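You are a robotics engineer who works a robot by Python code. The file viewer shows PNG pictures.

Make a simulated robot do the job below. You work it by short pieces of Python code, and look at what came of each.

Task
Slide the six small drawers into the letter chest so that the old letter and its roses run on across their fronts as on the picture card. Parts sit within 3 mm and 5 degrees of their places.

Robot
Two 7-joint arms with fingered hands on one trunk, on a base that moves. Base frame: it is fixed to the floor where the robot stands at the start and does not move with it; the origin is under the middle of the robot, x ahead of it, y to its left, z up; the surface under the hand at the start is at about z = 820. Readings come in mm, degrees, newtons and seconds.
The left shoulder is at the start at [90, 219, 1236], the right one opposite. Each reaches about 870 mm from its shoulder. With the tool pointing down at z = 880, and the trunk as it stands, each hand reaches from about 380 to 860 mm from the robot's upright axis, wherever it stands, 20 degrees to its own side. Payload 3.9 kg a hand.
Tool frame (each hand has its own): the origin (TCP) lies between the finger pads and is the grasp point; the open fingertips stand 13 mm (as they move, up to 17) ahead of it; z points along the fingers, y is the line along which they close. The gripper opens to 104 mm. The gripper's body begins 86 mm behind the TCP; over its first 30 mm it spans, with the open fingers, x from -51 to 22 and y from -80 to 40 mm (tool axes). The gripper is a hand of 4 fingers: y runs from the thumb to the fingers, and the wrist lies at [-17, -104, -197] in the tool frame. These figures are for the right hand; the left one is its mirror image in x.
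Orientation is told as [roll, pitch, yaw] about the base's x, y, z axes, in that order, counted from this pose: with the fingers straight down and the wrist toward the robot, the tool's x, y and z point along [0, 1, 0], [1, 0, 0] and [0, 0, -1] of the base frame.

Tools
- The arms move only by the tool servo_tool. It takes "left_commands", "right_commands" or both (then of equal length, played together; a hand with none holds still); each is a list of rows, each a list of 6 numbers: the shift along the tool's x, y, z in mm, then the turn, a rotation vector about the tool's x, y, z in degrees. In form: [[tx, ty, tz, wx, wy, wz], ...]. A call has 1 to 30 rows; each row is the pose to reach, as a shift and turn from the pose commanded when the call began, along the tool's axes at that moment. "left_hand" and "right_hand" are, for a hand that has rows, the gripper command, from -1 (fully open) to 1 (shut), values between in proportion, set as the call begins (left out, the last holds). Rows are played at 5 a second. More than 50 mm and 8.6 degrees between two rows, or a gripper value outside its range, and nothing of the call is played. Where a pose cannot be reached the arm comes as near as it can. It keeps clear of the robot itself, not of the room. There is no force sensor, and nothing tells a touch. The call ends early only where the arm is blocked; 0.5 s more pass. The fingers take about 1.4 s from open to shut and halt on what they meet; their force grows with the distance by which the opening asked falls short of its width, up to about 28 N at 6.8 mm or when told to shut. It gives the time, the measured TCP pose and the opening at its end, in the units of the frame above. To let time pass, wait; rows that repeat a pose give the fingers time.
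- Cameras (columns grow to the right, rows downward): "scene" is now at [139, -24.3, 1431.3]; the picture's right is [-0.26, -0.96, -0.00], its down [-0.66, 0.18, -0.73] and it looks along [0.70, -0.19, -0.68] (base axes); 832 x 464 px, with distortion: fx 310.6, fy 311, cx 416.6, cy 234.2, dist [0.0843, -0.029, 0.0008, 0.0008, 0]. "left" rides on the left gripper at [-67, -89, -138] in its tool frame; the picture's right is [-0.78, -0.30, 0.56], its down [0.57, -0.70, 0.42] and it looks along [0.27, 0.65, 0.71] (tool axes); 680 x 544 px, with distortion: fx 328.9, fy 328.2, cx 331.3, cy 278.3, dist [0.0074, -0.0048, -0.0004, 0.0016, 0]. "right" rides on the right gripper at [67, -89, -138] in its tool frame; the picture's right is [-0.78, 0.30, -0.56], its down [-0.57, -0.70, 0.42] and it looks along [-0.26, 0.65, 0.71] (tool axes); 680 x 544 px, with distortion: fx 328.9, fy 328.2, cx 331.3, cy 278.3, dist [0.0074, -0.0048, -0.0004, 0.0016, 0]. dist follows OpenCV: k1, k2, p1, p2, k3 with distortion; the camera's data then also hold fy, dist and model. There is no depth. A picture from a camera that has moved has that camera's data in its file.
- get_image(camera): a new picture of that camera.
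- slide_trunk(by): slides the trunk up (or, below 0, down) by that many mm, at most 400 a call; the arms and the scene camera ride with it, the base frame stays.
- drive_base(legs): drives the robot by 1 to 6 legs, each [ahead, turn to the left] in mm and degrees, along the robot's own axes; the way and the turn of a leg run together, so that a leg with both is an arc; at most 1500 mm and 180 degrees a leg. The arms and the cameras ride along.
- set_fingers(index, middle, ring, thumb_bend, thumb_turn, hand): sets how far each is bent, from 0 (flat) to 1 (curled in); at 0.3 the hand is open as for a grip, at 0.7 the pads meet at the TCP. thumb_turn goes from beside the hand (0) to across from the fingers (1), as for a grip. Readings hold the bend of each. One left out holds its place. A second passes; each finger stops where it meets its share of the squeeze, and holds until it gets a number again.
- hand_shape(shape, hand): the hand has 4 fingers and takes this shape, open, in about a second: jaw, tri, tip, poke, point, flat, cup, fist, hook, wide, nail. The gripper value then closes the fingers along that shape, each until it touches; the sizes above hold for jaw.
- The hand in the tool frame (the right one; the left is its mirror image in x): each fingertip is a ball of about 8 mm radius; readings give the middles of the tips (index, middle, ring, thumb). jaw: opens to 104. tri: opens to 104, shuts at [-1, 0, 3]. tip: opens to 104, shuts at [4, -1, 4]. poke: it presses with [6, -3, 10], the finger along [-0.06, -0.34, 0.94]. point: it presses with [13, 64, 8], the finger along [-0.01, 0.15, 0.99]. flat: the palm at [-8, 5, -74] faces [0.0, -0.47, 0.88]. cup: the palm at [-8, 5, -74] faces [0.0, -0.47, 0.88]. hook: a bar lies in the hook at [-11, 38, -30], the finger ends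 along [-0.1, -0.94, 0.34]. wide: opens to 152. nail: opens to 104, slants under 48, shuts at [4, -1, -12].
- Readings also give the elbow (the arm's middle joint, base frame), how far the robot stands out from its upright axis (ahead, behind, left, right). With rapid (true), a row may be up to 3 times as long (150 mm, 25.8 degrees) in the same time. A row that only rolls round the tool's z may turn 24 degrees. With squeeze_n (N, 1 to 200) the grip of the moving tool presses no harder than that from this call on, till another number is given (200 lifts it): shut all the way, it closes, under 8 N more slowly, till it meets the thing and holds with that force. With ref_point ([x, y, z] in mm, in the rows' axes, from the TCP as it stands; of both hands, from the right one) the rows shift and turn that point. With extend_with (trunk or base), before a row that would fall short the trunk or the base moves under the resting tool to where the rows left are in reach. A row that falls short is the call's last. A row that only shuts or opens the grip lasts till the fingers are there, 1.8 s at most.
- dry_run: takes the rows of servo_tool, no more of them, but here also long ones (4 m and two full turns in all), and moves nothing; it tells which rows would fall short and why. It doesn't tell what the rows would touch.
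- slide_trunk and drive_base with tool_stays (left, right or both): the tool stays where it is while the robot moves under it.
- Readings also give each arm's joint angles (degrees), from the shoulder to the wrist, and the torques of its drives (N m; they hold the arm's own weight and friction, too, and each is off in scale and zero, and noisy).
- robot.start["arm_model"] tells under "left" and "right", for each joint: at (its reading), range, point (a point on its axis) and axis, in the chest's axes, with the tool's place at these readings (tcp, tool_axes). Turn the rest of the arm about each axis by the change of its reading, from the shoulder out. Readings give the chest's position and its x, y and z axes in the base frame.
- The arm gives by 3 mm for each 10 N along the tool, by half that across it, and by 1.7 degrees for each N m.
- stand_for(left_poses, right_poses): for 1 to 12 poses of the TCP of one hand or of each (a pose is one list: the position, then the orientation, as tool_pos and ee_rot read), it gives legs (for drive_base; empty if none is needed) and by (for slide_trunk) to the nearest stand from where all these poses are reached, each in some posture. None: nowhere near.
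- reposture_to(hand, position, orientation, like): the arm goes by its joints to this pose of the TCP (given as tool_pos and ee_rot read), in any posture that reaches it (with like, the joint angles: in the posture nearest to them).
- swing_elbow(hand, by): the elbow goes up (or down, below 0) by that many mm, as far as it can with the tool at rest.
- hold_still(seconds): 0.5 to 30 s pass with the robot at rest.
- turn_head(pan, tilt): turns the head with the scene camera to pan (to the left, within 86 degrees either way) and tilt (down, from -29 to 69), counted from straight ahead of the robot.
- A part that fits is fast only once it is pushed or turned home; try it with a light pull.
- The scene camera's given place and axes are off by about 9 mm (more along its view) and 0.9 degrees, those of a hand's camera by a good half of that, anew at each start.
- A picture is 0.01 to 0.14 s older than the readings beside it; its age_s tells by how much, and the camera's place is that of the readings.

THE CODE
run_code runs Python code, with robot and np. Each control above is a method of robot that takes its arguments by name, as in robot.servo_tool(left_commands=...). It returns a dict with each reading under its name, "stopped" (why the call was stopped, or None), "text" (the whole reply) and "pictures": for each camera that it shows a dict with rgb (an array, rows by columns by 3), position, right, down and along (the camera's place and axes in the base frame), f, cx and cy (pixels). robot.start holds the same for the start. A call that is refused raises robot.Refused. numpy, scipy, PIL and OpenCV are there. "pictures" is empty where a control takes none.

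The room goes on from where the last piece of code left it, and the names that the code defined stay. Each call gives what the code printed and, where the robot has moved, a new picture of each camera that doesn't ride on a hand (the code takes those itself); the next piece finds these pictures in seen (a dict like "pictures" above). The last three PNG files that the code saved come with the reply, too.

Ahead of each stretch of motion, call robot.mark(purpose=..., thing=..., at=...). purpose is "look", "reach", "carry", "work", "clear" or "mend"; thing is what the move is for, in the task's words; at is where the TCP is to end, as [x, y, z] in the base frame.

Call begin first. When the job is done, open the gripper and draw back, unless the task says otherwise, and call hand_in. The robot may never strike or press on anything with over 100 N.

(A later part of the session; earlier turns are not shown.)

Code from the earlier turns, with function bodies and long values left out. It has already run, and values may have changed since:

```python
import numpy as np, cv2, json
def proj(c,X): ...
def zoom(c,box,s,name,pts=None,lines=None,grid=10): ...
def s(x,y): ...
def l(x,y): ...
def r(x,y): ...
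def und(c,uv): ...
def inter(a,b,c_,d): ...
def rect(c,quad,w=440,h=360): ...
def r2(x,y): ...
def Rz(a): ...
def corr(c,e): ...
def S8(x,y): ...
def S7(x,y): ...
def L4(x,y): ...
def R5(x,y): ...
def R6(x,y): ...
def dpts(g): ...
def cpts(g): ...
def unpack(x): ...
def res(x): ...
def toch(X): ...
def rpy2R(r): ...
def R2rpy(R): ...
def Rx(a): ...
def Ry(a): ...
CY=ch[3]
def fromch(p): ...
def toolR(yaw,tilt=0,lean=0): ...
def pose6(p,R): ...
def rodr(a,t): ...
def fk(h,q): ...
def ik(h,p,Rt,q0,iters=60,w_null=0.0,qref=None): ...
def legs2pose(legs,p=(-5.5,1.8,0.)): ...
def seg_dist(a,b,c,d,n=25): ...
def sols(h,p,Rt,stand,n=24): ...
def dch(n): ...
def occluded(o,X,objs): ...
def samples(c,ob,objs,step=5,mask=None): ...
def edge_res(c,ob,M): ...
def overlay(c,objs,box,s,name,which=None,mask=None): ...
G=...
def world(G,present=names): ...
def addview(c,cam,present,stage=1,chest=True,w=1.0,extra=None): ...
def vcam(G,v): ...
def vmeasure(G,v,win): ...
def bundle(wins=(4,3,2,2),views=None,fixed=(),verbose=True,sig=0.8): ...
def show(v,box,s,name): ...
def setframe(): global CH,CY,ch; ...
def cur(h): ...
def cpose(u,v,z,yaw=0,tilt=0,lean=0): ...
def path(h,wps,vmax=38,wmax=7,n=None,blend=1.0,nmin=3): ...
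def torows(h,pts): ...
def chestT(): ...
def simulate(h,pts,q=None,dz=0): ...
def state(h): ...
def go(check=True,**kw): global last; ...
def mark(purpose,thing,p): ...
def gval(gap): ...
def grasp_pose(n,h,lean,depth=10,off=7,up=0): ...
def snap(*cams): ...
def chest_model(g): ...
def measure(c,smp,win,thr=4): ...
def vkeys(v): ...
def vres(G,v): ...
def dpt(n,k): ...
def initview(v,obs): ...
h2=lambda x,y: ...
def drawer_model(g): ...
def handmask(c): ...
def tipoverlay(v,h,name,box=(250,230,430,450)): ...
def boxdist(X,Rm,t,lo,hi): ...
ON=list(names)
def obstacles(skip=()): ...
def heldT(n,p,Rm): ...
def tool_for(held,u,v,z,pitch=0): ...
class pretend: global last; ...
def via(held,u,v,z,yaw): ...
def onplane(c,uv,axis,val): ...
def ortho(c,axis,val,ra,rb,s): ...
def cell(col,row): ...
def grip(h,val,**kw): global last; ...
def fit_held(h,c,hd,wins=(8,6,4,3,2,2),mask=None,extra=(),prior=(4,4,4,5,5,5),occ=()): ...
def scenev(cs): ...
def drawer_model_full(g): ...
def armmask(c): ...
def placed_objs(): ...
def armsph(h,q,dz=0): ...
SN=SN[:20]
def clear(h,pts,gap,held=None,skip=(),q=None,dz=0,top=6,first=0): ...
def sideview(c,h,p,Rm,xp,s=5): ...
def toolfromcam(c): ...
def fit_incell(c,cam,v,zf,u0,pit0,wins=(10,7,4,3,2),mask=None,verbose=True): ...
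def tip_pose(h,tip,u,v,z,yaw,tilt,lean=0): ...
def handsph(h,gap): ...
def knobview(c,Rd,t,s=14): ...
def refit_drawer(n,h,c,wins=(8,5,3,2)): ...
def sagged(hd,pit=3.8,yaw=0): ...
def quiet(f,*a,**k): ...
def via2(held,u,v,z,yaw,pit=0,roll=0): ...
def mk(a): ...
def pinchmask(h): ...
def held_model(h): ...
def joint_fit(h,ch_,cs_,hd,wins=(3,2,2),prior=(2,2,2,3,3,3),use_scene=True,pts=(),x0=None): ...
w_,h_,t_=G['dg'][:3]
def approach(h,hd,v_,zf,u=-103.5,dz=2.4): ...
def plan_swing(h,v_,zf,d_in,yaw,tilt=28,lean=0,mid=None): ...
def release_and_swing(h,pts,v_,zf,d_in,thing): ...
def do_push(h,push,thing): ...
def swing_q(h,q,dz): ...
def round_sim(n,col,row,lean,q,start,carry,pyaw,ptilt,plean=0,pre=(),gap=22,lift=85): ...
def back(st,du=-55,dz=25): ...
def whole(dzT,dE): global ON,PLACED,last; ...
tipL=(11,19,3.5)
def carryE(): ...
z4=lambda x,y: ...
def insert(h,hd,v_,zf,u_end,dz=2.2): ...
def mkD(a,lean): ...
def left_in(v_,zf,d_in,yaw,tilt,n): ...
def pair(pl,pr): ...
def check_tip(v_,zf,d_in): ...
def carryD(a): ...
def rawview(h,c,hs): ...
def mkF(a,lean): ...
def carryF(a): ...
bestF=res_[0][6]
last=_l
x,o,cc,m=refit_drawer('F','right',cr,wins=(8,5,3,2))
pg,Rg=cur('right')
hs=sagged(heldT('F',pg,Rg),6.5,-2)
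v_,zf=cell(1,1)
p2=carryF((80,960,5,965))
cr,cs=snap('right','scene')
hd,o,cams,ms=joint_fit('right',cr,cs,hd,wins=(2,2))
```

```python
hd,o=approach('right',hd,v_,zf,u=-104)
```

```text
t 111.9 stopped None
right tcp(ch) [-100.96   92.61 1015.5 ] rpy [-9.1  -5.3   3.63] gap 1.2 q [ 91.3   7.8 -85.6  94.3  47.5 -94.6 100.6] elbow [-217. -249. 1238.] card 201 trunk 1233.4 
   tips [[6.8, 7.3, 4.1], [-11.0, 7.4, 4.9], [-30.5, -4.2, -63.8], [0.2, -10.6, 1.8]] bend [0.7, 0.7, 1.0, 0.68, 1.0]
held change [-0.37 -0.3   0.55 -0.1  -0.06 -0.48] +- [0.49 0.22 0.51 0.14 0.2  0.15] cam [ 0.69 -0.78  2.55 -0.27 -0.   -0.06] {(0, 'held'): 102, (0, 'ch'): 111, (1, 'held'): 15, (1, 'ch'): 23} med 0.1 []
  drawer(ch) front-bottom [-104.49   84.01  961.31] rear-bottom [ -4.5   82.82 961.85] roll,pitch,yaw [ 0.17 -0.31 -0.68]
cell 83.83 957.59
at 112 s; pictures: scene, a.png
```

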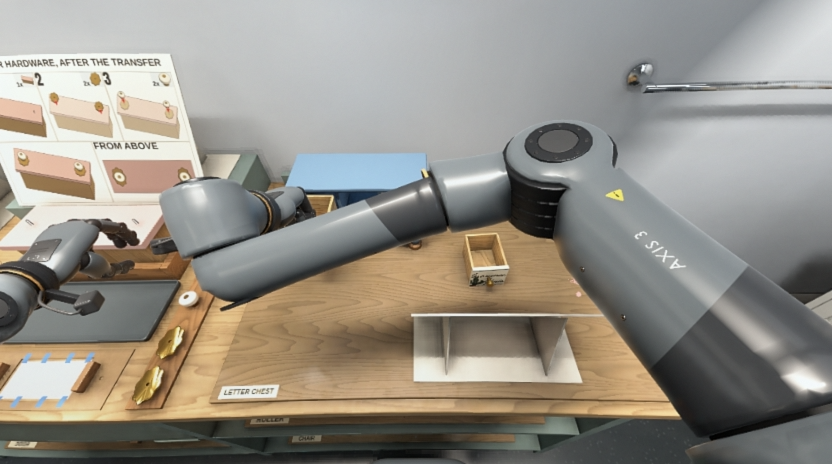

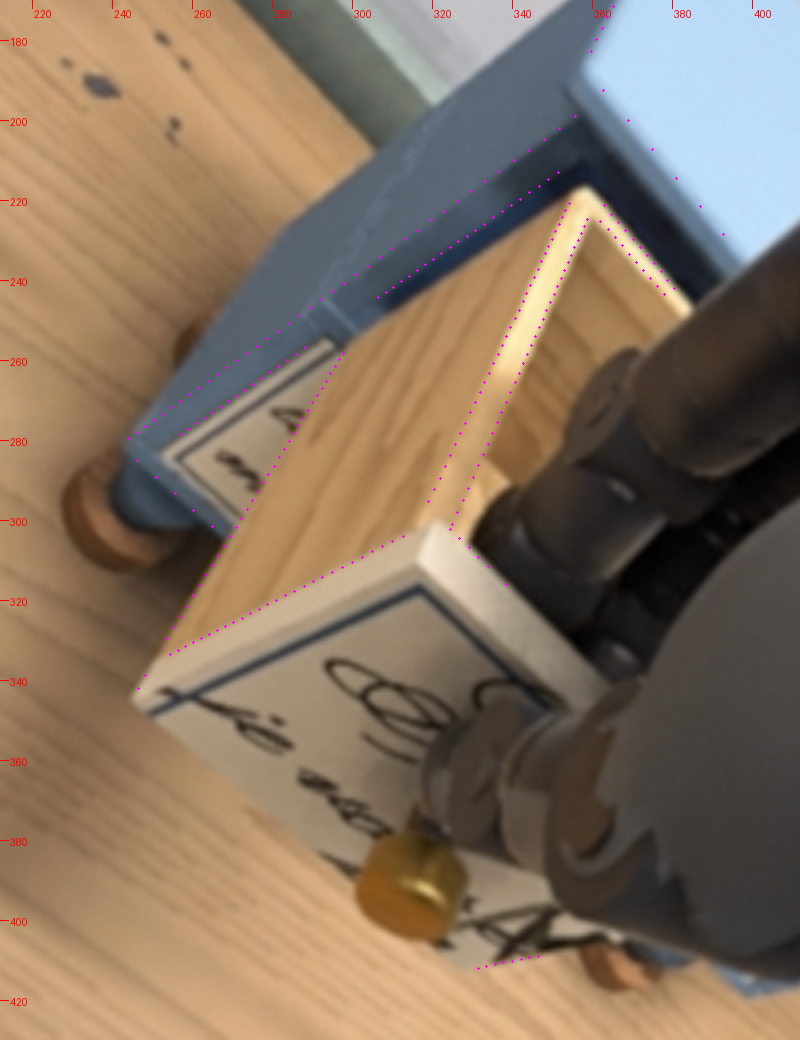

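```python
for ue in (-66,-64,-62,-60):
    pts=[via(hd,-93,v_,zf+2.4,0),via(hd,ue,v_,zf+1.6,0)]
    print(ue); clear('right',pts,2,top=3); clear('right',pts,24,top=3)
```

```text
-66
right sim: max err 0.0 min card 201 end q [ 91.   8. -86.  88.  48. -89.  95.] elbow [-217. -249. 1240.] wrist [-184.   98. 1200.]
   clear: [(9, 'chesttop', 'm2', 1), (15, 'chest', 'm2', 1), (83, 'Eknob', 'i0', 1)]
right sim: max err 0.0 min card 201 end q [ 91.   8. -86.  88.  48. -89.  95.] elbow [-217. -249. 1240.] wrist [-184.   98. 1200.]
   clear: [(5, 'chesttop', 'm2', 1), (11, 'chest', 'm2', 1), (81, 'Eknob', 'i0', 1)]
-64
right sim: max err 0.0 min card 201 end q [ 91.   8. -86.  87.  48. -89.  95.] elbow [-217. -249. 1240.] wrist [-182.   98. 1200.]
   clear: [(7, 'chesttop', 'm2', 1), (13, 'chest', 'm2', 1), (82, 'Eknob', 'i0', 1)]
right sim: max err 0.0 min card 201 end q [ 91.   8. -86.  87.  48. -89.  95.] elbow [-217. -249. 1240.] wrist [-182.   98. 1200.]
   clear: [(3, 'chesttop', 'm2', 1), (9, 'chest', 'm2', 1), (80, 'Eknob', 'i0', 1)]
-62
right sim: max err 0.0 min card 201 end q [ 91.   8. -86.  87.  48. -89.  95.] elbow [-217. -249. 1240.] wrist [-180.   98. 1200.]
   clear: [(5, 'chesttop', 'm2', 1), (12, 'chest', 'm2', 1), (82, 'Eknob', 'i0', 1)]
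right sim: max err 0.0 min card 201 end q [ 91.   8. -86.  87.  48. -89.  95.] elbow [-217. -249. 1240.] wrist [-180.   98. 1200.]
   clear: [(2, 'chesttop', 'm2', 1), (7, 'chest', 'm2', 1), (80, 'Eknob', 'i0', 1)]
-60
right sim: max err 0.0 min card 201 end q [ 91.   8. -86.  86.  48. -89.  95.] elbow [-217. -249. 1240.] wrist [-178.   98. 1200.]
   clear: [(4, 'chesttop', 'm2', 1), (10, 'chest', 'm2', 1), (81, 'Eknob', 'i0', 1)]
right sim: max err 0.0 min card 201 end q [ 91.   8. -86.  86.  48. -89.  95.] elbow [-217. -249. 1240.] wrist [-178.   98. 1200.]
   clear: [(0, 'chesttop', 'm2', 1), (5, 'chest', 'm2', 1), (80, 'Eknob', 'i0', 1)]
at 112 s; pictures: none, as the robot has not moved
```

```python
insert('right',hd,v_,zf,-63)
cr,cs=snap('right','scene')
hd2,o,cams,ms=joint_fit('right',cr,cs,hd,wins=(4,3,2,2))
```

```text
right sim: max err 0.0 min card 200 end q [ 91.   8. -86.  87.  48. -89.  95.] elbow [-217. -249. 1240.] wrist [-181.   98. 1200.]
   clear: [(3, 'chesttop', 'm2', 6), (9, 'chest', 'm2', 6), (80, 'Eknob', 'i0', 6), (86, 'otherarm', 'cam', 0)]
t 113.8 stopped None
right tcp(ch) [ -60.65   92.14 1012.  ] rpy [-9.6  -4.8   4.63] gap 1.9 q [ 91.1   7.5 -85.7  86.9  47.5 -89.4  94.4] elbow [-219. -249. 1236.] card 204 trunk 1233.4 
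   tips [[6.8, 7.3, 4.1], [-11.1, 6.8, 3.1], [-30.5, -4.2, -63.8], [-0.8, -10.4, 2.7]] bend [0.7, 0.7, 1.0, 0.68, 1.0]
err [-1.38 -0.5  -1.33]
held change [-0.41  1.48  2.73 -0.22 -1.03 -0.26] +- [1.47 0.9  2.09 0.5  0.98 0.52] cam [ 0.47 -0.72  3.31 -0.33 -0.04 -0.1 ] {(0, 'held'): 67, (0, 'ch'): 154, (1, 'ch'): 5} med 0.17 []
  drawer(ch) front-bottom [-63.95  84.28 960.58] rear-bottom [ 36.04  84.32 962.12] roll,pitch,yaw [-0.59 -0.88  0.02]
at 114 s; pictures: scene, a.png
```

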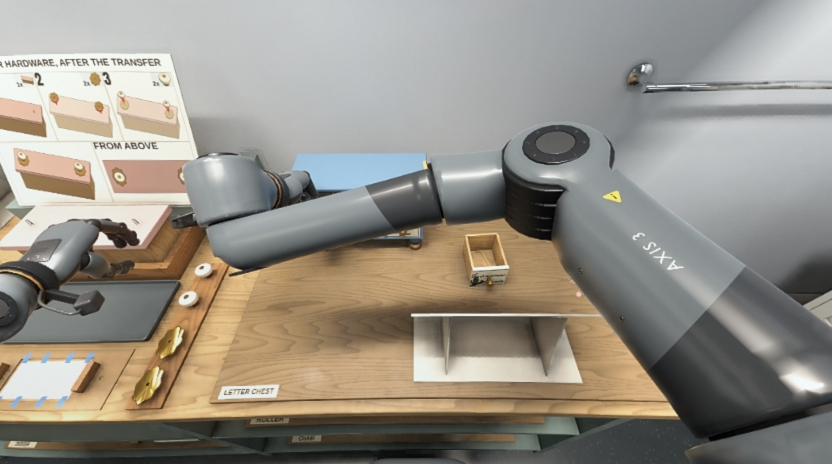

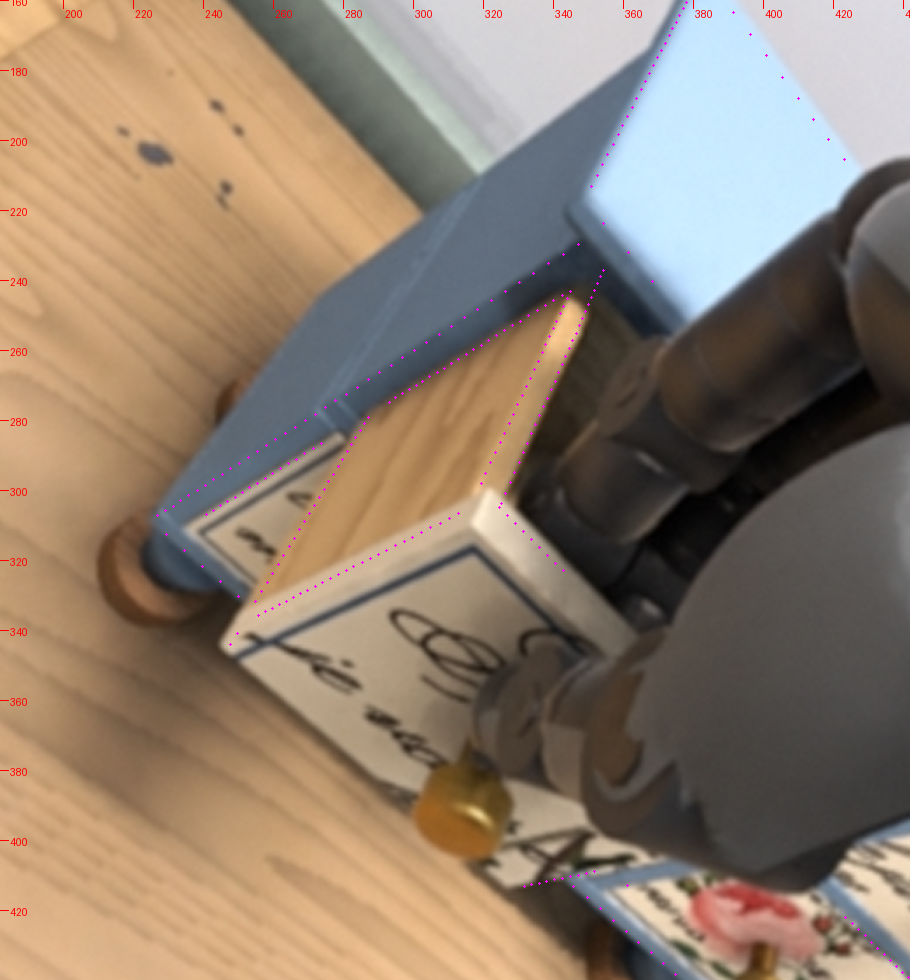

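```python
p,Rm=cur('right')
for lean in (5,9,14):
    pgC,RgC=grasp_pose('C','right',lean,depth=11.5,off=8)
    up=p+Rz(CY)@[-12,0,32]
    pr=[(p,Rm)]*3+path('right',[(up,Rm),(p+Rz(CY)@[-30,-40,55],Rm),(pgC+Rz(CY)@[0,60,130],RgC),(pgC+[0,0,42],RgC)],vmax=36,blend=.8)
    print(lean,len(pr),toch(pgC))
    s_=clear('right',pr+[(pgC,RgC)],26,skip=('C',),top=8,first=4)
    print(np.round([np.r_[s[0],s[2][3]] for s in s_[::4]]))
```

```text
5 18 [[ -95.52 -260.1   885.71]]
right sim: max err 0.0 min card 82 end q [ 57.  70. -91. 130.  19. -65.  91.] elbow [-337. -565. 1202.] wrist [-200. -266. 1083.]
   clear: [(-26, 'card', 'fore', 18), (21, 'cardback', 'fore', 18), (31, 'chesttop', 'm2', 4), (35, 'chest', 'm2', 4), (41, 'table', 'i0', 18), (53, 'Aknob', 'i0', 10), (108, 'Eknob', 'i0', 4), (110, 'Bknob', 'i0', 10)]
[[  91.    8.  -86.   87.   47.  -89.   95. -217. -249. 1237.]
 [  92.   10.  -83.   92.   49.  -93.   95. -214. -258. 1250.]
 [  85.   34.  -81.  120.   47.  -95.   96. -213. -387. 1250.]
 [  74.   63.  -81.  136.   43.  -83.   90. -282. -521. 1248.]
 [  61.   74.  -88.  135.   27.  -68.   88. -338. -569. 1227.]]
9 18 [[ -95.52 -260.1   885.71]]
right sim: max err 0.0 min card 81 end q [ 60.  68. -93. 130.  20. -70.  90.] elbow [-324. -556. 1203.] wrist [-201. -252. 1083.]
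   clear: [(-26, 'card', 'fore', 18), (21, 'cardback', 'fore', 18), (31, 'chesttop', 'm2', 4), (35, 'chest', 'm2', 4), (41, 'table', 'i0', 18), (53, 'Aknob', 'i0', 10), (108, 'Eknob', 'i0', 4), (110, 'Bknob', 'i0', 10)]
[[  91.    8.  -86.   87.   47.  -89.   95. -217. -249. 1237.]
 [  92.   10.  -83.   92.   49.  -93.   95. -214. -258. 1250.]
 [  86.   34.  -81.  119.   48.  -96.   96. -212. -382. 1252.]
 [  76.   60.  -82.  136.   43.  -87.   89. -273. -510. 1251.]
 [  64.   71.  -90.  135.   27.  -73.   88. -326. -560. 1228.]]
14 18 [[ -95.52 -260.1   885.71]]
right sim: max err 0.0 min card 79 end q [ 63.  65. -97. 129.  20. -75.  90.] elbow [-309. -544. 1205.] wrist [-202. -235. 1081.]
   clear: [(-28, 'card', 'fore', 18), (19, 'cardback', 'fore', 18), (31, 'chesttop', 'm2', 4), (35, 'chest', 'm2', 4), (40, 'table', 'i0', 18), (53, 'Aknob', 'i0', 10), (108, 'Eknob', 'i0', 4), (110, 'Bknob', 'i0', 10)]
[[  91.    8.  -86.   87.   47.  -89.   95. -217. -249. 1237.]
 [  92.   10.  -83.   92.   49.  -93.   95. -214. -258. 1250.]
 [  87.   33.  -82.  118.   49.  -97.   95. -211. -376. 1254.]
 [  78.   57.  -84.  134.   44.  -91.   89. -262. -497. 1254.]
 [  67.   68.  -93.  134.   27.  -78.   88. -311. -548. 1230.]]
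at 114 s; pictures: none, as the robot has not moved
```

```python
O=obstacles(('C',))
def cardclr(h,q,p,Rm,dz=0,gap=26):
    S_=handsph(h,gap); Xa,ra=armsph(h,q,dz); X=np.vstack([p+S_[:,:3]@Rm.T,Xa]); rad=np.r_[S_[:,3],ra]; nm=SN+['upper']*9+['fore']*9
    d=np.minimum(boxdist(X,*O['card']),boxdist(X,*O['cardback']))-rad; return round(d.min()),nm[d.argmin()],np.round(toch(X[d.argmin()])[0])
q0=np.array([60,68,-93,130,20,-70,90.])
for dz in (0,100):
  for lean in (0,9):
    pgC,RgC=grasp_pose('C','right',lean,depth=11.5,off=8)
    qb=quiet(simulate,'right',[(pgC,RgC)]*3,q0,dz)[-1][0]
    for sw in (0,30,60,90,120,150):
        q=swing_q('right',qb,sw); s=quiet(simulate,'right',[(pgC,RgC)],q,dz)[-1]
        print(dz,lean,sw,np.round(s[0]),'elbow',np.round(s[2][3]),cardclr('right',s[0],pgC,RgC,dz))
print([ (j['range']) for j in robot.start['arm_model']['right']['joints']] if 'joints' in robot.start['arm_model']['right'] else robot.start['arm_model']['right'].keys())
```

```text
0 0 0 [ 56.  73. -91. 130.  19. -59.  93.] elbow [-347. -573. 1210.] (-26, 'fore', array([-248., -290., 1045.]))
0 0 30 [  68.   74. -103.  130.   18.  -56.  100.] elbow [-332. -565. 1239.] (-25, 'fore', array([-247., -297., 1046.]))
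0 0 60 [  79.   73. -116.  130.   17.  -52.  107.] elbow [-317. -553. 1270.] (-23, 'fore', array([-245., -304., 1047.]))
0 0 90 [  90.   70. -128.  129.   15.  -49.  114.] elbow [-303. -536. 1300.] (-20, 'fore', array([-242., -312., 1048.]))
0 0 120 [ 100.   65. -139.  128.   13.  -45.  124.] elbow [-289. -512. 1330.] (-15, 'fore', array([-238., -320., 1051.]))
0 0 150 [ 108.   60. -147.  127.   11.  -42.  133.] elbow [-277. -486. 1355.] (-9, 'fore', array([-232., -328., 1055.]))
0 9 0 [ 59.  68. -93. 130.  20. -70.  90.] elbow [-325. -556. 1203.] (-26, 'fore', array([-250., -262., 1046.]))
0 9 30 [  70.   68. -104.  130.   21.  -67.   96.] elbow [-311. -548. 1233.] (-25, 'fore', array([-249., -268., 1047.]))
0 9 60 [  80.   67. -114.  130.   21.  -64.  102.] elbow [-297. -536. 1263.] (-23, 'fore', array([-248., -274., 1048.]))
0 9 90 [  89.   65. -124.  130.   22.  -60.  108.] elbow [-285. -519. 1292.] (-20, 'fore', array([-246., -280., 1051.]))
0 9 120 [  98.   61. -134.  129.   22.  -56.  115.] elbow [-273. -497. 1322.] (-16, 'fore', array([-243., -287., 1053.]))
0 9 150 [ 107.   55. -143.  129.   21.  -52.  124.] elbow [-263. -465. 1353.] (-11, 'fore', array([-239., -294., 1058.]))
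100 0 0 [ 49.  63. -96. 115.   6. -53.  99.] elbow [-339. -553. 1253.] (-25, 'fore', array([-247., -297., 1046.]))
100 0 30 [  59.   63. -108.  115.    5.  -51.  108.] elbow [-314. -543. 1283.] (-23, 'fore', array([-244., -306., 1047.]))
100 0 60 [  70.   61. -120.  114.    4.  -48.  118.] elbow [-291. -527. 1313.] (-19, 'fore', array([-241., -315., 1049.]))
100 0 90 [  80.   57. -132.  114.    3.  -46.  129.] elbow [-267. -503. 1343.] (-12, 'fore', array([-235., -324., 1053.]))
100 0 120 [  90.   50. -143.  113.    1.  -44.  141.] elbow [-246. -469. 1372.] (-2, 'fore', array([-227., -334., 1059.]))
100 0 150 [  93.   47. -147.  113.   -0.  -43.  147.] elbow [-238. -452. 1384.] (3, 'fore', array([-222., -337., 1062.]))
100 9 0 [ 52.  59. -98. 115.   8. -64.  96.] elbow [-319. -535. 1248.] (-25, 'fore', array([-249., -268., 1047.]))
100 9 30 [  62.   58. -109.  115.   10.  -61.  103.] elbow [-296. -524. 1278.] (-22, 'fore', array([-247., -275., 1049.]))
100 9 60 [  72.   56. -120.  115.   11.  -59.  112.] elbow [-274. -508. 1308.] (-19, 'fore', array([-245., -283., 1052.]))
100 9 90 [  81.   52. -130.  115.   12.  -56.  120.] elbow [-254. -483. 1338.] (-13, 'fore', array([-241., -291., 1056.]))
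100 9 120 [  90.   46. -141.  114.   12.  -53.  131.] elbow [-235. -449. 1368.] (-6, 'fore', array([-235., -299., 1061.]))
100 9 150 [  96.   41. -147.  114.   12.  -50.  139.] elbow [-225. -420. 1387.] (1, 'fore', array([-230., -304., 1065.]))
dict_keys(['at', 'range', 'point', 'axis', 'slides', 'tcp', 'tool_axes'])
at 114 s; pictures: none, as the robot has not moved
```

```python
def graspC(lean,tilt,depth=11.5,off=8):
    p,_=grasp_pose('C','right',lean,depth=depth,off=off); return p,toolR(G['dC'][2],tilt,lean)
for lean in (4,9):
  for tilt in (-8,-10,-12,-14,-16):
    pgC,RgC=graspC(lean,tilt)
    s=quiet(simulate,'right',[(pgC,RgC)]*3,q0)[-1]
    print(lean,tilt,np.round(s[0]),'elbow',np.round(s[2][3]),'wrist',np.round(s[2][5]),cardclr('right',s[0],pgC,RgC))
import cv2
from PIL import Image
cS=corr(cs,G['e_scene']); img=cv2.resize(cs['rgb'],None,fx=2,fy=2,interpolation=cv2.INTER_CUBIC).copy()
p,Rm=cur('right'); S_=handsph('right',2); Xa,ra=armsph('right',np.array(last['right_joint angles']))
X=np.vstack([p+S_[-5:,:3]@Rm.T,Xa]); rad=np.r_[S_[-5:,3],ra]
for Xi,r in zip(X,rad):
    d=Xi-np.array(cS['position']); 
    if d@np.array(cS['along'])<80: continue
    d/=np.linalg.norm(d); a=np.cross(d,[0,0,1]); a/=np.linalg.norm(a); b=np.cross(d,a)
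    th=np.linspace(0,2*np.pi,40)[:,None]; uv=proj(cS,Xi+r*(np.cos(th)*a+np.sin(th)*b))
    cv2.polylines(img,[np.int32(uv*2+.5)],True,(255,0,255),1)
uv=proj(cS,fromch(np.array([[-258.5,-407,1026],[-258.5,-107,1026]]))) if True else None
cv2.polylines(img,[np.int32(uv*2+.5)],False,(255,0,0),1)
Image.fromarray(img).save('a.png')
```

```text
4 -8 [ 62.  70. -91. 128.  34. -64.  85.] elbow [-325. -559. 1216.] wrist [-171. -268. 1096.] (4, 'fore', array([-225., -268., 1065.]))
4 -10 [ 63.  69. -90. 127.  37. -64.  83.] elbow [-322. -556. 1218.] wrist [-164. -267. 1098.] (11, 'fore', array([-219., -266., 1070.]))
4 -12 [ 64.  69. -90. 126.  41. -64.  81.] elbow [-319. -554. 1220.] wrist [-156. -267. 1100.] (19, 'fore', array([-212., -264., 1074.]))
4 -14 [ 65.  69. -90. 126.  45. -64.  80.] elbow [-316. -551. 1222.] wrist [-149. -266. 1102.] (26, 'fore', array([-206., -262., 1078.]))
4 -16 [ 66.  68. -90. 125.  48. -65.  78.] elbow [-312. -549. 1224.] wrist [-141. -266. 1104.] (34, 'fore', array([-199., -259., 1082.]))
9 -8 [ 63.  67. -92. 127.  33. -69.  84.] elbow [-314. -549. 1213.] wrist [-172. -251. 1095.] (2, 'fore', array([-226., -253., 1065.]))
9 -10 [ 64.  67. -91. 127.  37. -69.  82.] elbow [-311. -547. 1215.] wrist [-165. -250. 1098.] (10, 'fore', array([-220., -251., 1069.]))
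9 -12 [ 65.  66. -91. 126.  40. -69.  81.] elbow [-308. -544. 1218.] wrist [-158. -250. 1100.] (17, 'fore', array([-213., -249., 1073.]))
9 -14 [ 66.  66. -91. 125.  44. -69.  79.] elbow [-305. -542. 1220.] wrist [-150. -249. 1102.] (25, 'fore', array([-207., -247., 1077.]))
9 -16 [ 67.  65. -91. 124.  47. -70.  77.] elbow [-301. -539. 1222.] wrist [-142. -249. 1104.] (32, 'fore', array([-200., -245., 1080.]))
Traceback (most recent call last):
  File "code91", line 19, in <module>
    uv=proj(cS,fromch(np.array([[-258.5,-407,1026],[-258.5,-107,1026]]))) if True else None
               ~~~~~~^^^^^^^^^^^^^^^^^^^^^^^^^^^^^^^^^^^^^^^^^^^^^^^^^^^
  File "code6", line 8, in fromch
    def fromch(p): return CH+Rz(CY)@np.array(p,float)
                             ~~~~~~^~~~~~~~~~~~~~~~~~
ValueError: matmul: Input operand 1 has a mismatch in its core dimension 0, with gufunc signature (n?,k),(k,m?)->(n?,m?) (size 2 is different from 3)
at 114 s; pictures: none, as the robot has not moved
```

```python
uv=proj(cS,np.array([fromch([-258.5,v,1026]) for v in np.linspace(-407,-107,8)]))
cv2.polylines(img,[np.int32(uv*2+.5)],False,(255,0,0),1)
Image.fromarray(img).save('a.png')
print(robot.start['arm_model']['right']['range'])
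```

```text
[[-66.0, 170.0], [-23.0, 147.0], [-147.0, 147.0], [2.0, 144.0], [-164.0, 164.0], [-115.0, 115.0], [-172.0, 172.0]]
at 114 s; pictures: a.png
```

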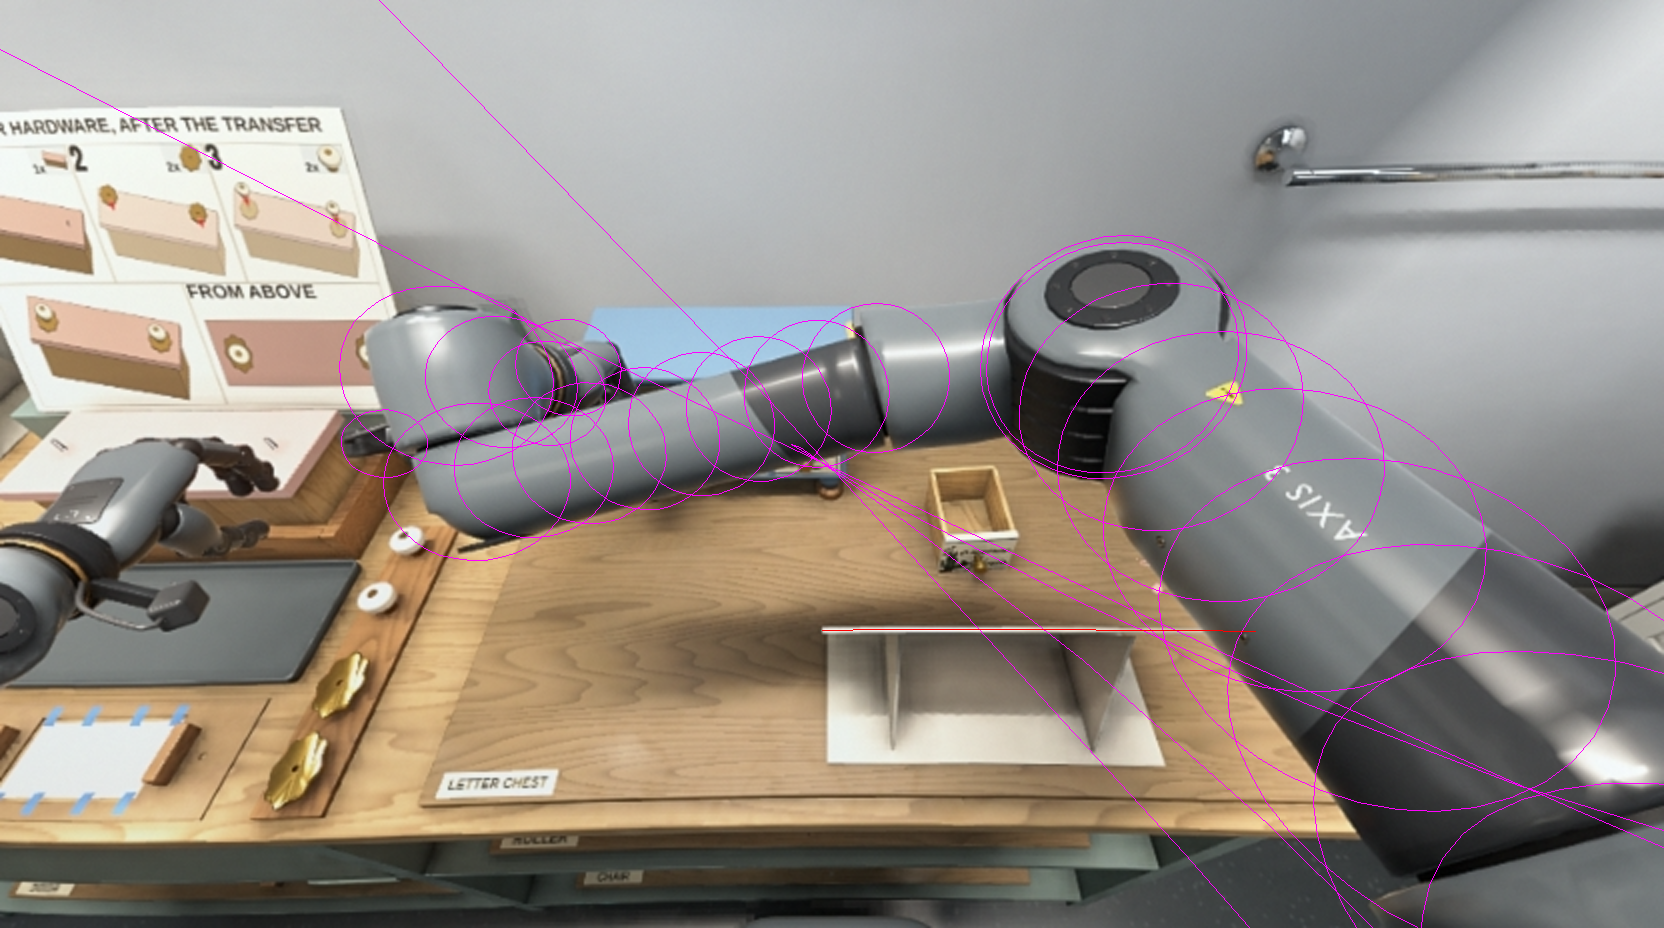

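```python
LEAN_C,TILT_C=7,-12
pgC,RgC=graspC(LEAN_C,TILT_C,depth=11.5)
p,Rm=cur('right'); up=p+Rz(CY)@[-12,0,32]
pr=[(p,Rm)]*3+path('right',[(up,Rm),(p+Rz(CY)@[-28,-45,52],Rm),(pgC+Rz(CY)@[0,70,135],RgC),(pgC+[0,0,42],RgC)],vmax=36,blend=.8)
s_=clear('right',pr+[(pgC,RgC)],25,skip=('C',),top=8,first=4)
print(np.round([toch(a[0])[0] for a in pr[:8]],1))
pl,push=left_in(v_,zf,35,-14,35,len(pr)+2); print(len(pr),len(pl),sum(np.linalg.norm(a[0]-cur('left')[0])<1e-6 for a in pl))
pr2=pr+[pr[-1]]*2
pair(pl,pr2)
s_=clear('left',pl+push,23,top=8); print(np.round([s[0] for s in s_[-14::2]]))
print(robot.dry_run(left_commands=torows('left',pl),right_commands=torows('right',pr2))['text'][:300])
```

```text
right sim: max err 0.0 min card 116 end q [ 59.  67. -85. 126.  40. -70.  78.] elbow [-320. -551. 1200.] wrist [-157. -257. 1100.]
   clear: [(18, 'card', 'fore', 18), (30, 'chesttop', 'm2', 11), (35, 'chest', 'm2', 4), (37, 'table', 'i0', 18), (52, 'cardback', 'fore', 18), (53, 'Aknob', 'i0', 10), (108, 'Eknob', 'i0', 4), (109, 'Bknob', 'i0', 10)]
[[ -60.6   92.1 1012. ]
 [ -60.6   92.1 1012. ]
 [ -60.6   92.1 1012. ]
 [ -64.1   92.1 1021.2]
 [ -72.1   85.4 1039.2]
 [ -82.8   62.  1056.3]
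 [ -88.7   29.6 1059.9]
 [ -90.1   -4.6 1054.6]]
18 20 8
arm to arm [102. 102. 102. 104. 113. 136. 165. 182. 203. 225. 250. 269. 282. 285. 281. 276. 263. 239. 223. 217.]
left sim: max err 0.0 min card 254 end q [  72.   88. -113.  126.  -41.  -45.  133.] elbow [-387.  378. 1278.] wrist [-234.  142. 1081.]
   clear: [(-40, 'otherarm', 'palm', 22), (5, 'chesttop', 'm2', 22), (12, 'chest', 'm2', 22), (48, 'Eknob', 't0', 22), (65, 'pink', 'i0', 0), (78, 'Dknob', 'i0', 22), (113, 'table', 't0', 19), (134, 'Aknob', 'i1', 22)]
[[  67.  127. -115.  121.  -60.  -23.  160.]
 [  66.  124. -116.  128.  -62.  -29.  156.]
 [  65.  120. -118.  133.  -62.  -36.  151.]
 [  64.  112. -119.  137.  -62.  -43.  145.]
 [  65.  100. -119.  137.  -55.  -50.  136.]
 [  65.   95. -119.  137.  -52.  -53.  133.]
 [  70.   92. -115.  131.  -44.  -48.  133.]]
every row is in reach
left fingertips at the last pose, as now bent (base frame): [[614.0, -26.0, 974.0], [625.0, -11.0, 974.0], [592.0, 37.0, 1007.0], [592.0, 0.0, 953.0]]
right fingertips at the last pose, as now bent (base frame): [[522.0, -328.0, 922.0], [516.0, -345.0, 925.0], [516.0, -356.0, 9
at 114 s; pictures: scene
```

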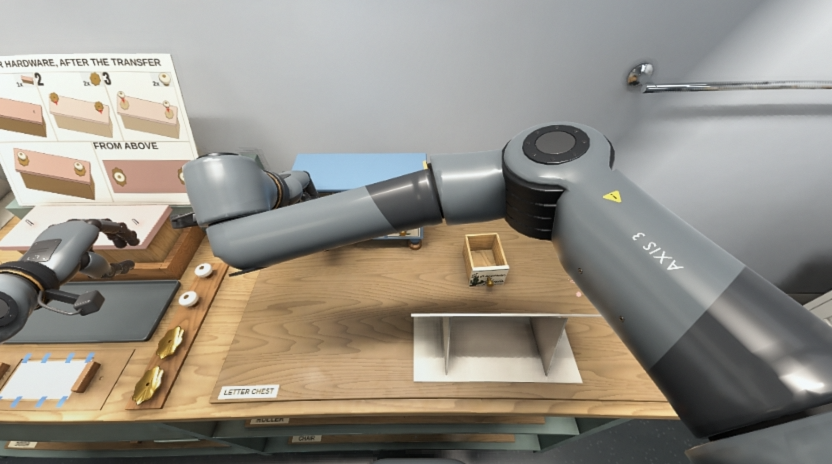

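```python
pl,push=left_in(v_,zf,35,-14,35,len(pr)); pair(pl,pr)
mark('reach','knob of the drawer with the big M (left hand); the right lets go and goes to the last drawer',pl[-1][0])
go(left=pl,right=pr,right_hand=gval(25))
check_tip(v_,zf,35)
cl,cr=snap('left','right')
zoom(cl,(130,80,530,480),2.5,'b.png',grid=50)
xC,o,cc,m=refit_drawer('C','right',cr)
overlay(cc,[o],(150,100,500,480),2.5,'c.png',mask=m)
```

```text
arm to arm [102. 102. 102. 104. 113. 136. 160. 179. 193. 208. 223. 239. 253. 255. 240. 227. 219. 217.]
t 118.9 stopped None
left tcp(ch) [-130.56   74.75  968.5 ] rpy [  0.1  -35.1  -13.57] gap 23.7 q [  62.9   94.2 -116.6  136.6  -51.6  -53.5  132.7] elbow [-421.  390. 1277.] card 257 trunk 1237.3 
   tips [[-8.3, 19.2, 3.8], [10.4, 18.7, 4.6], [29.9, -7.1, -53.2], [0.3, -19.9, 2.0]] bend [0.61, 0.62, 0.95, 0.6, 1.0]
right tcp(ch) [ -95.48 -260.1   928.2 ] rpy [-6.8  11.6   3.73] gap 24.9 q [ 62.1  69.8 -82.1 129.9  44.7 -72.1  77.1] elbow [-324. -558. 1224.] card 150 trunk 1237.3 
   tips [[9.0, 19.2, 3.9], [-10.4, 19.4, 3.8], [-30.6, -7.8, -54.4], [0.1, -22.3, 2.9]] bend [0.61, 0.6, 0.95, 0.61, 1.0]
u,pitch,dv,dz [-66.55 -12.14   1.07   0.  ] cam [ 0.05  0.03 -0.21  0.01 -0.03 -0.17] 54 62 0.14
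tip [[-110.68   80.65  975.5 ]] knob [[-90.51  84.91 971.56]]
C shift(ch) [-2.15  0.17 -0.32] yaw 0.07 118 0.18
at 119 s; pictures: scene, a.png, b.png, c.png
```

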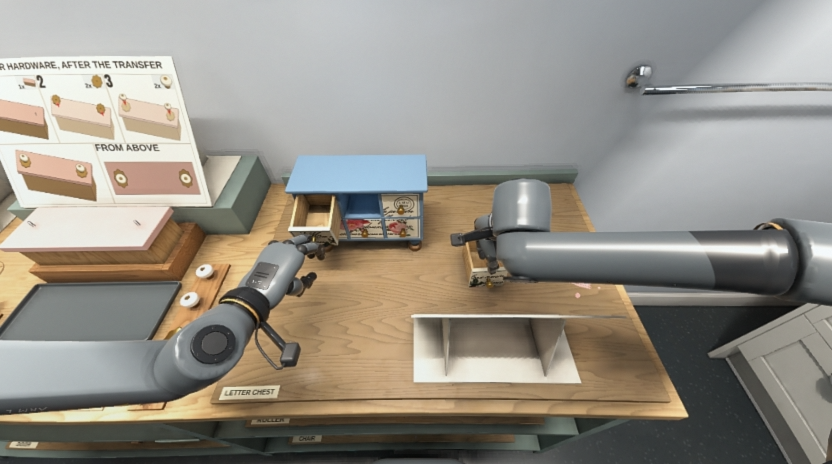

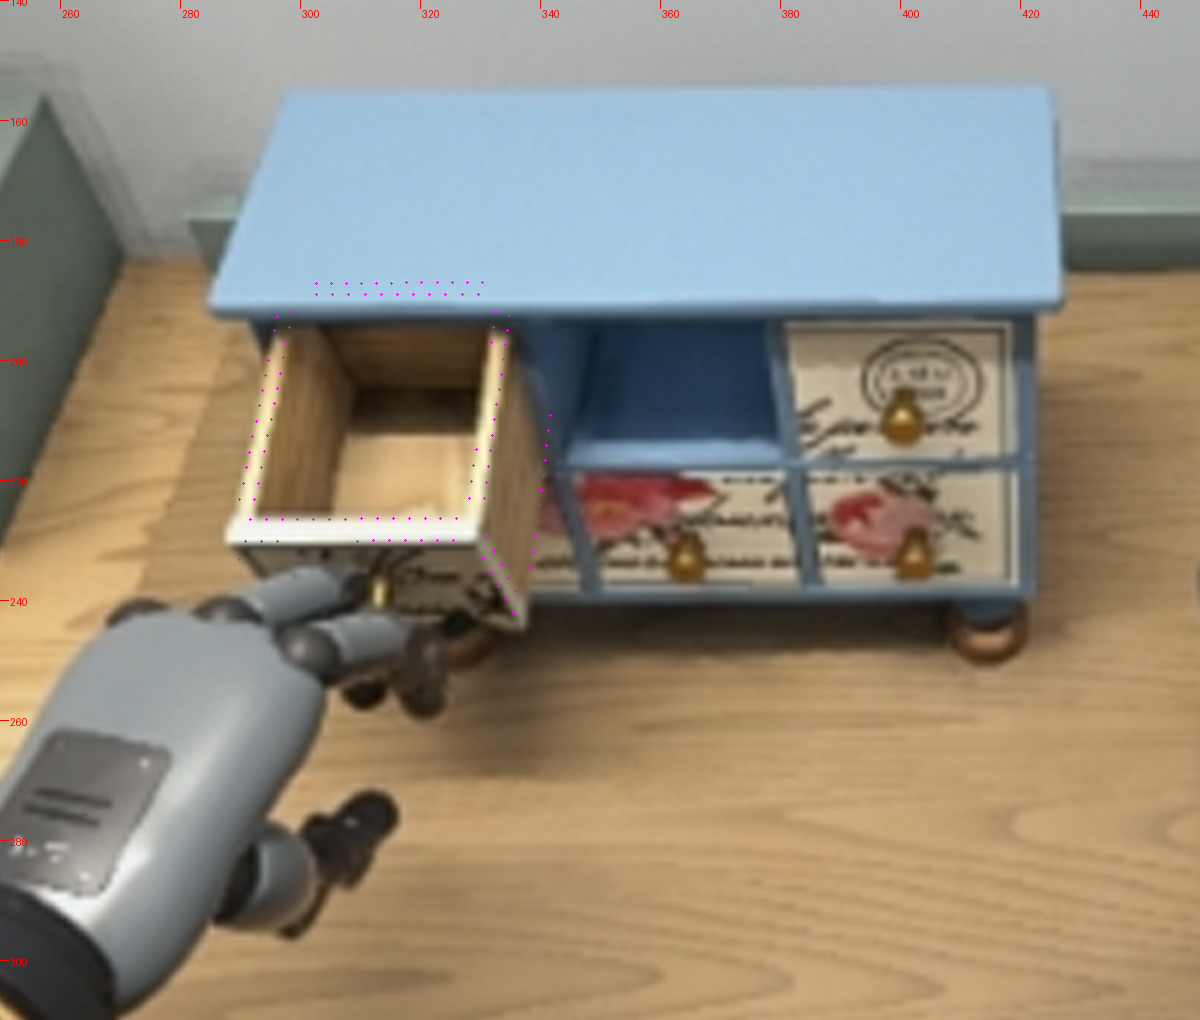

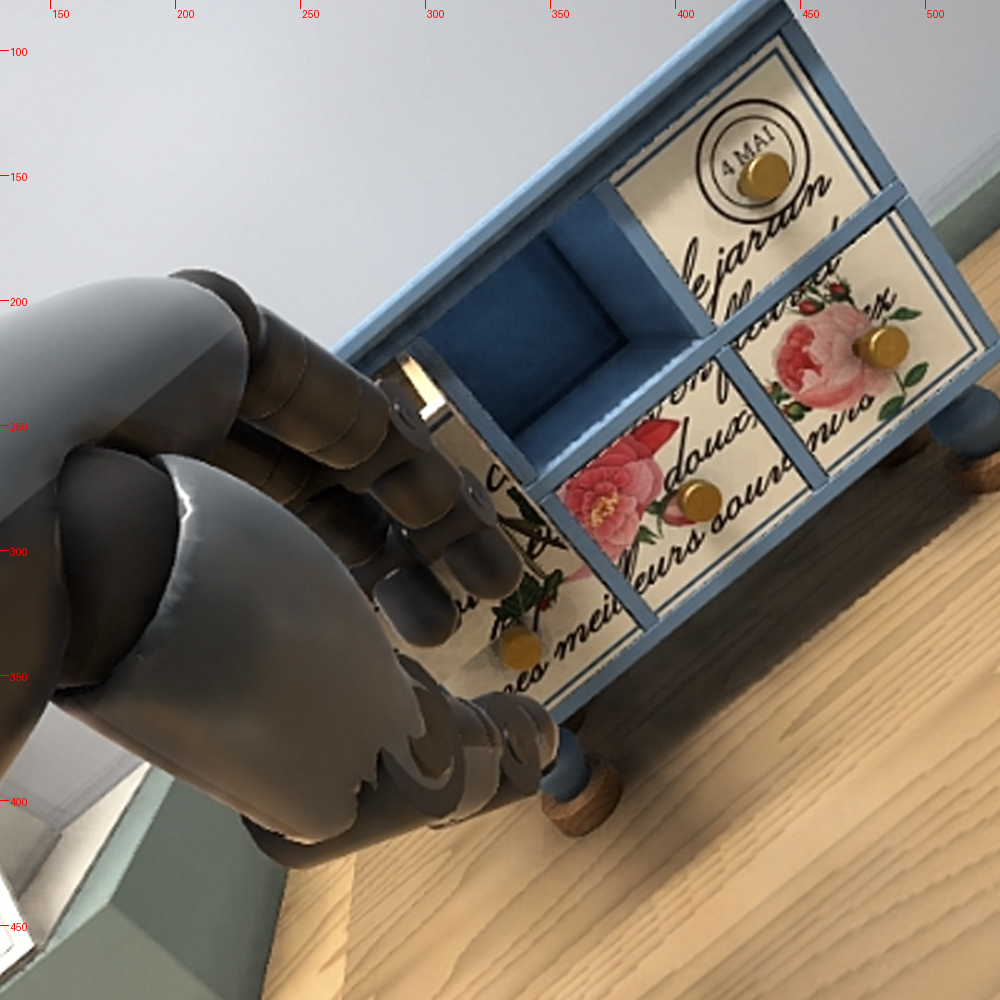

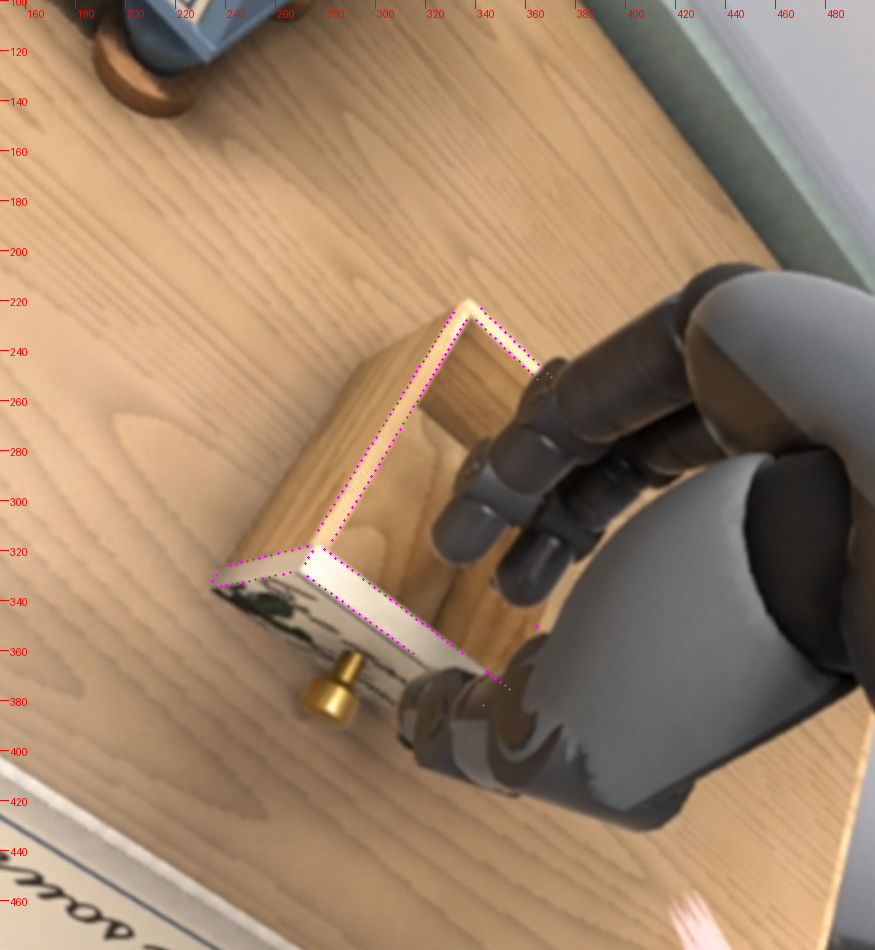

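```python
G['dC']=xC[:3].copy()
push2=[tip_pose('left',tipL,-100,84.5,971.5,-14,35),tip_pose('left',tipL,-86,84.3,977.5,-14,35)]+push
print(tipL,last['left_fingertips'][1])
cl,cs=do_push('left',push2,'small drawer with the big M')
```

```text
(11, 19, 3.5) [10.4, 18.7, 4.6]
t 121.6 stopped None
left tcp(ch) [-45.84  77.57 977.6 ] rpy [ -0.1  -35.4  -14.37] gap 26.1 q [  70.3   88.4 -112.4  125.6  -42.6  -44.7  134.2] elbow [-388.  378. 1276.] card 255 trunk 1232.7 
   tips [[-8.3, 19.2, 3.8], [11.1, 27.6, 6.7], [29.9, -7.1, -53.2], [-0.2, -19.5, 3.3]] bend [0.61, 0.53, 0.95, 0.6, 1.0]
tip [[-17.52  81.76 988.11]]
at 122 s; pictures: scene, a.png, b.png
```

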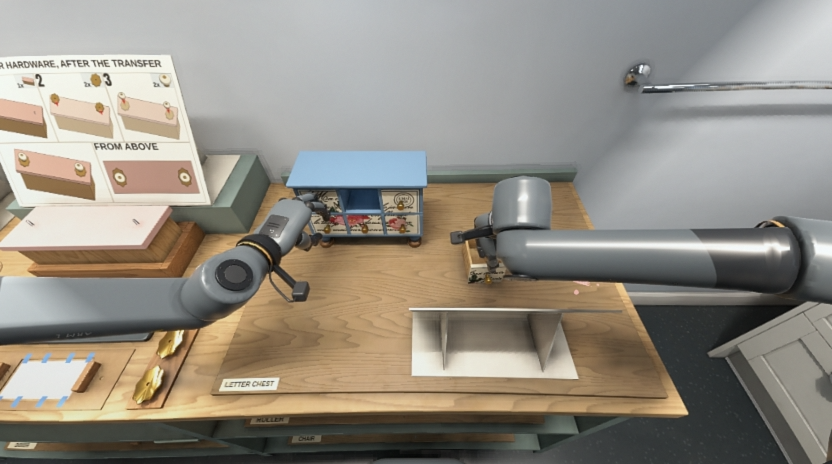

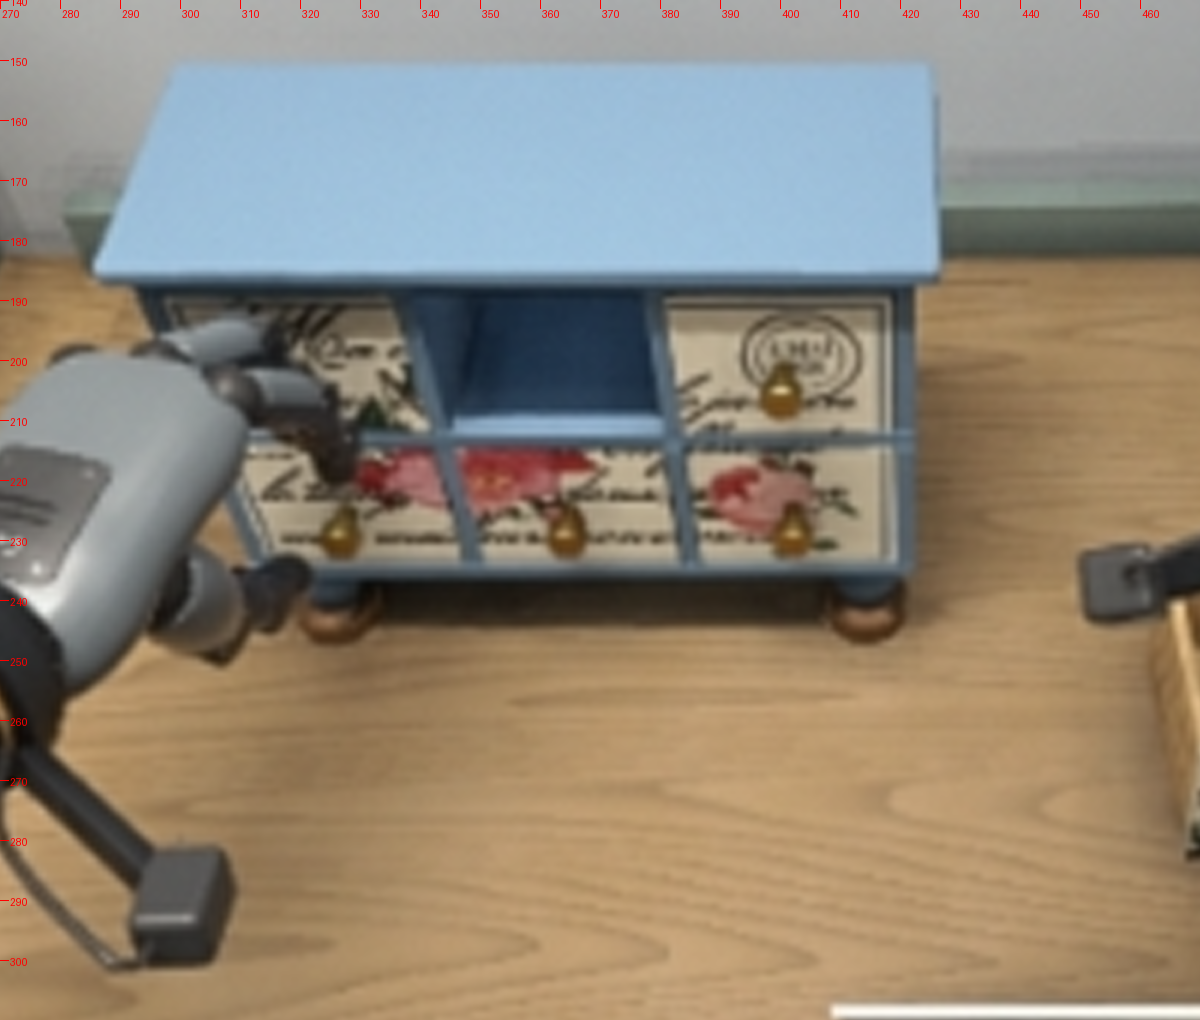

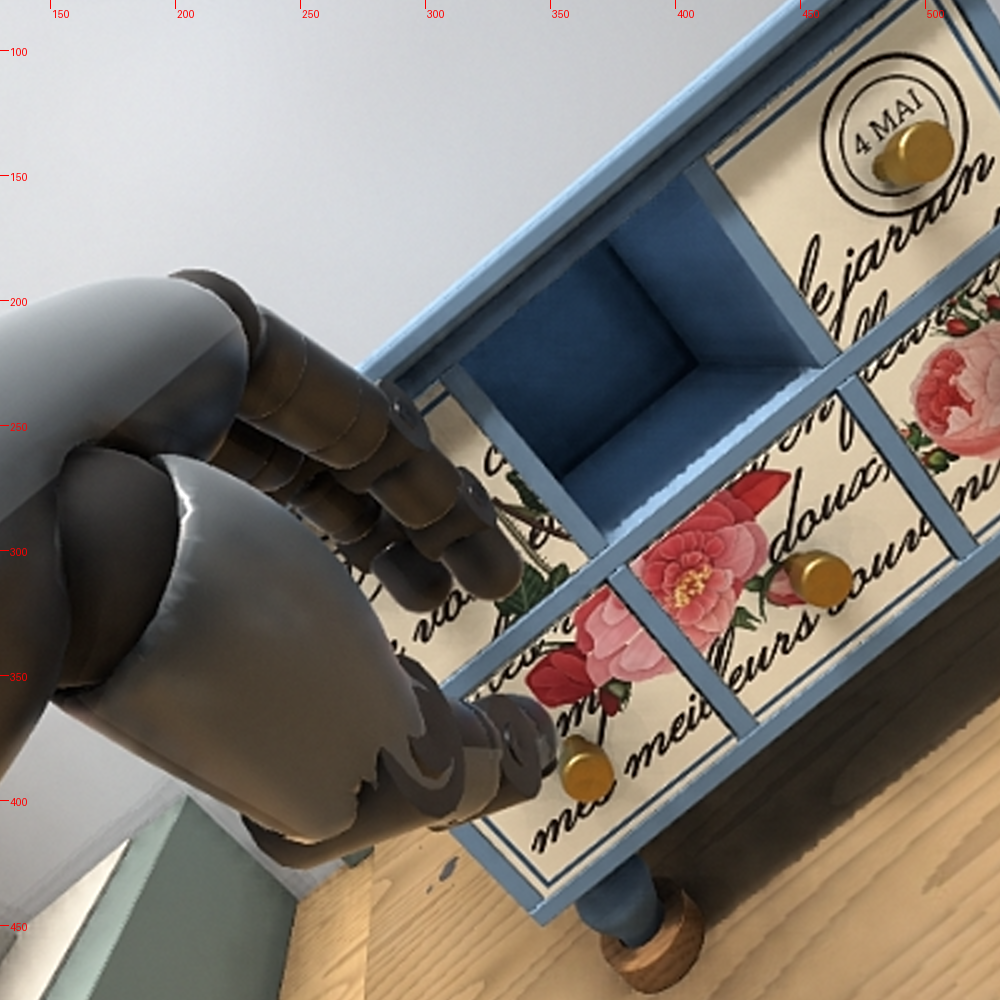

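```python
cS1=corr(cs,G['e_scene'])
a0=ortho(cS,2,831.6,(-420,300),(420,-650),1.2); a1=ortho(cS1,2,831.6,(-420,300),(420,-650),1.2)
print(type(a0))
a0=np.array(a0); a1=np.array(a1)
g0=a0.mean(2); g1=a1.mean(2)
Image.fromarray(np.uint8(np.dstack([g0,g1,g1]))).save('a.png')
Image.fromarray(np.uint8(a1)).save('b.png')
```

```text
Traceback (most recent call last):
  File "code97", line 2, in <module>
    a0=ortho(cS,2,831.6,(-420,300),(420,-650),1.2); a1=ortho(cS1,2,831.6,(-420,300),(420,-650),1.2)
  File "code25", line 12, in ortho
    im=Image.fromarray(cv2.remap(c['rgb'],uv[...,0],uv[...,1],cv2.INTER_CUBIC)); d=ImageDraw.Draw(im)
                       ~~~~~~~~~^^^^^^^^^^^^^^^^^^^^^^^^^^^^^^^^^^^^^^^^^^^^^^
cv2.error: OpenCV(4.12.0) /io/opencv/modules/imgproc/src/imgwarp.cpp:1703: error: (-215:Assertion failed) !_map1.empty() in function 'remap'
at 122 s; pictures: none, as the robot has not moved
```

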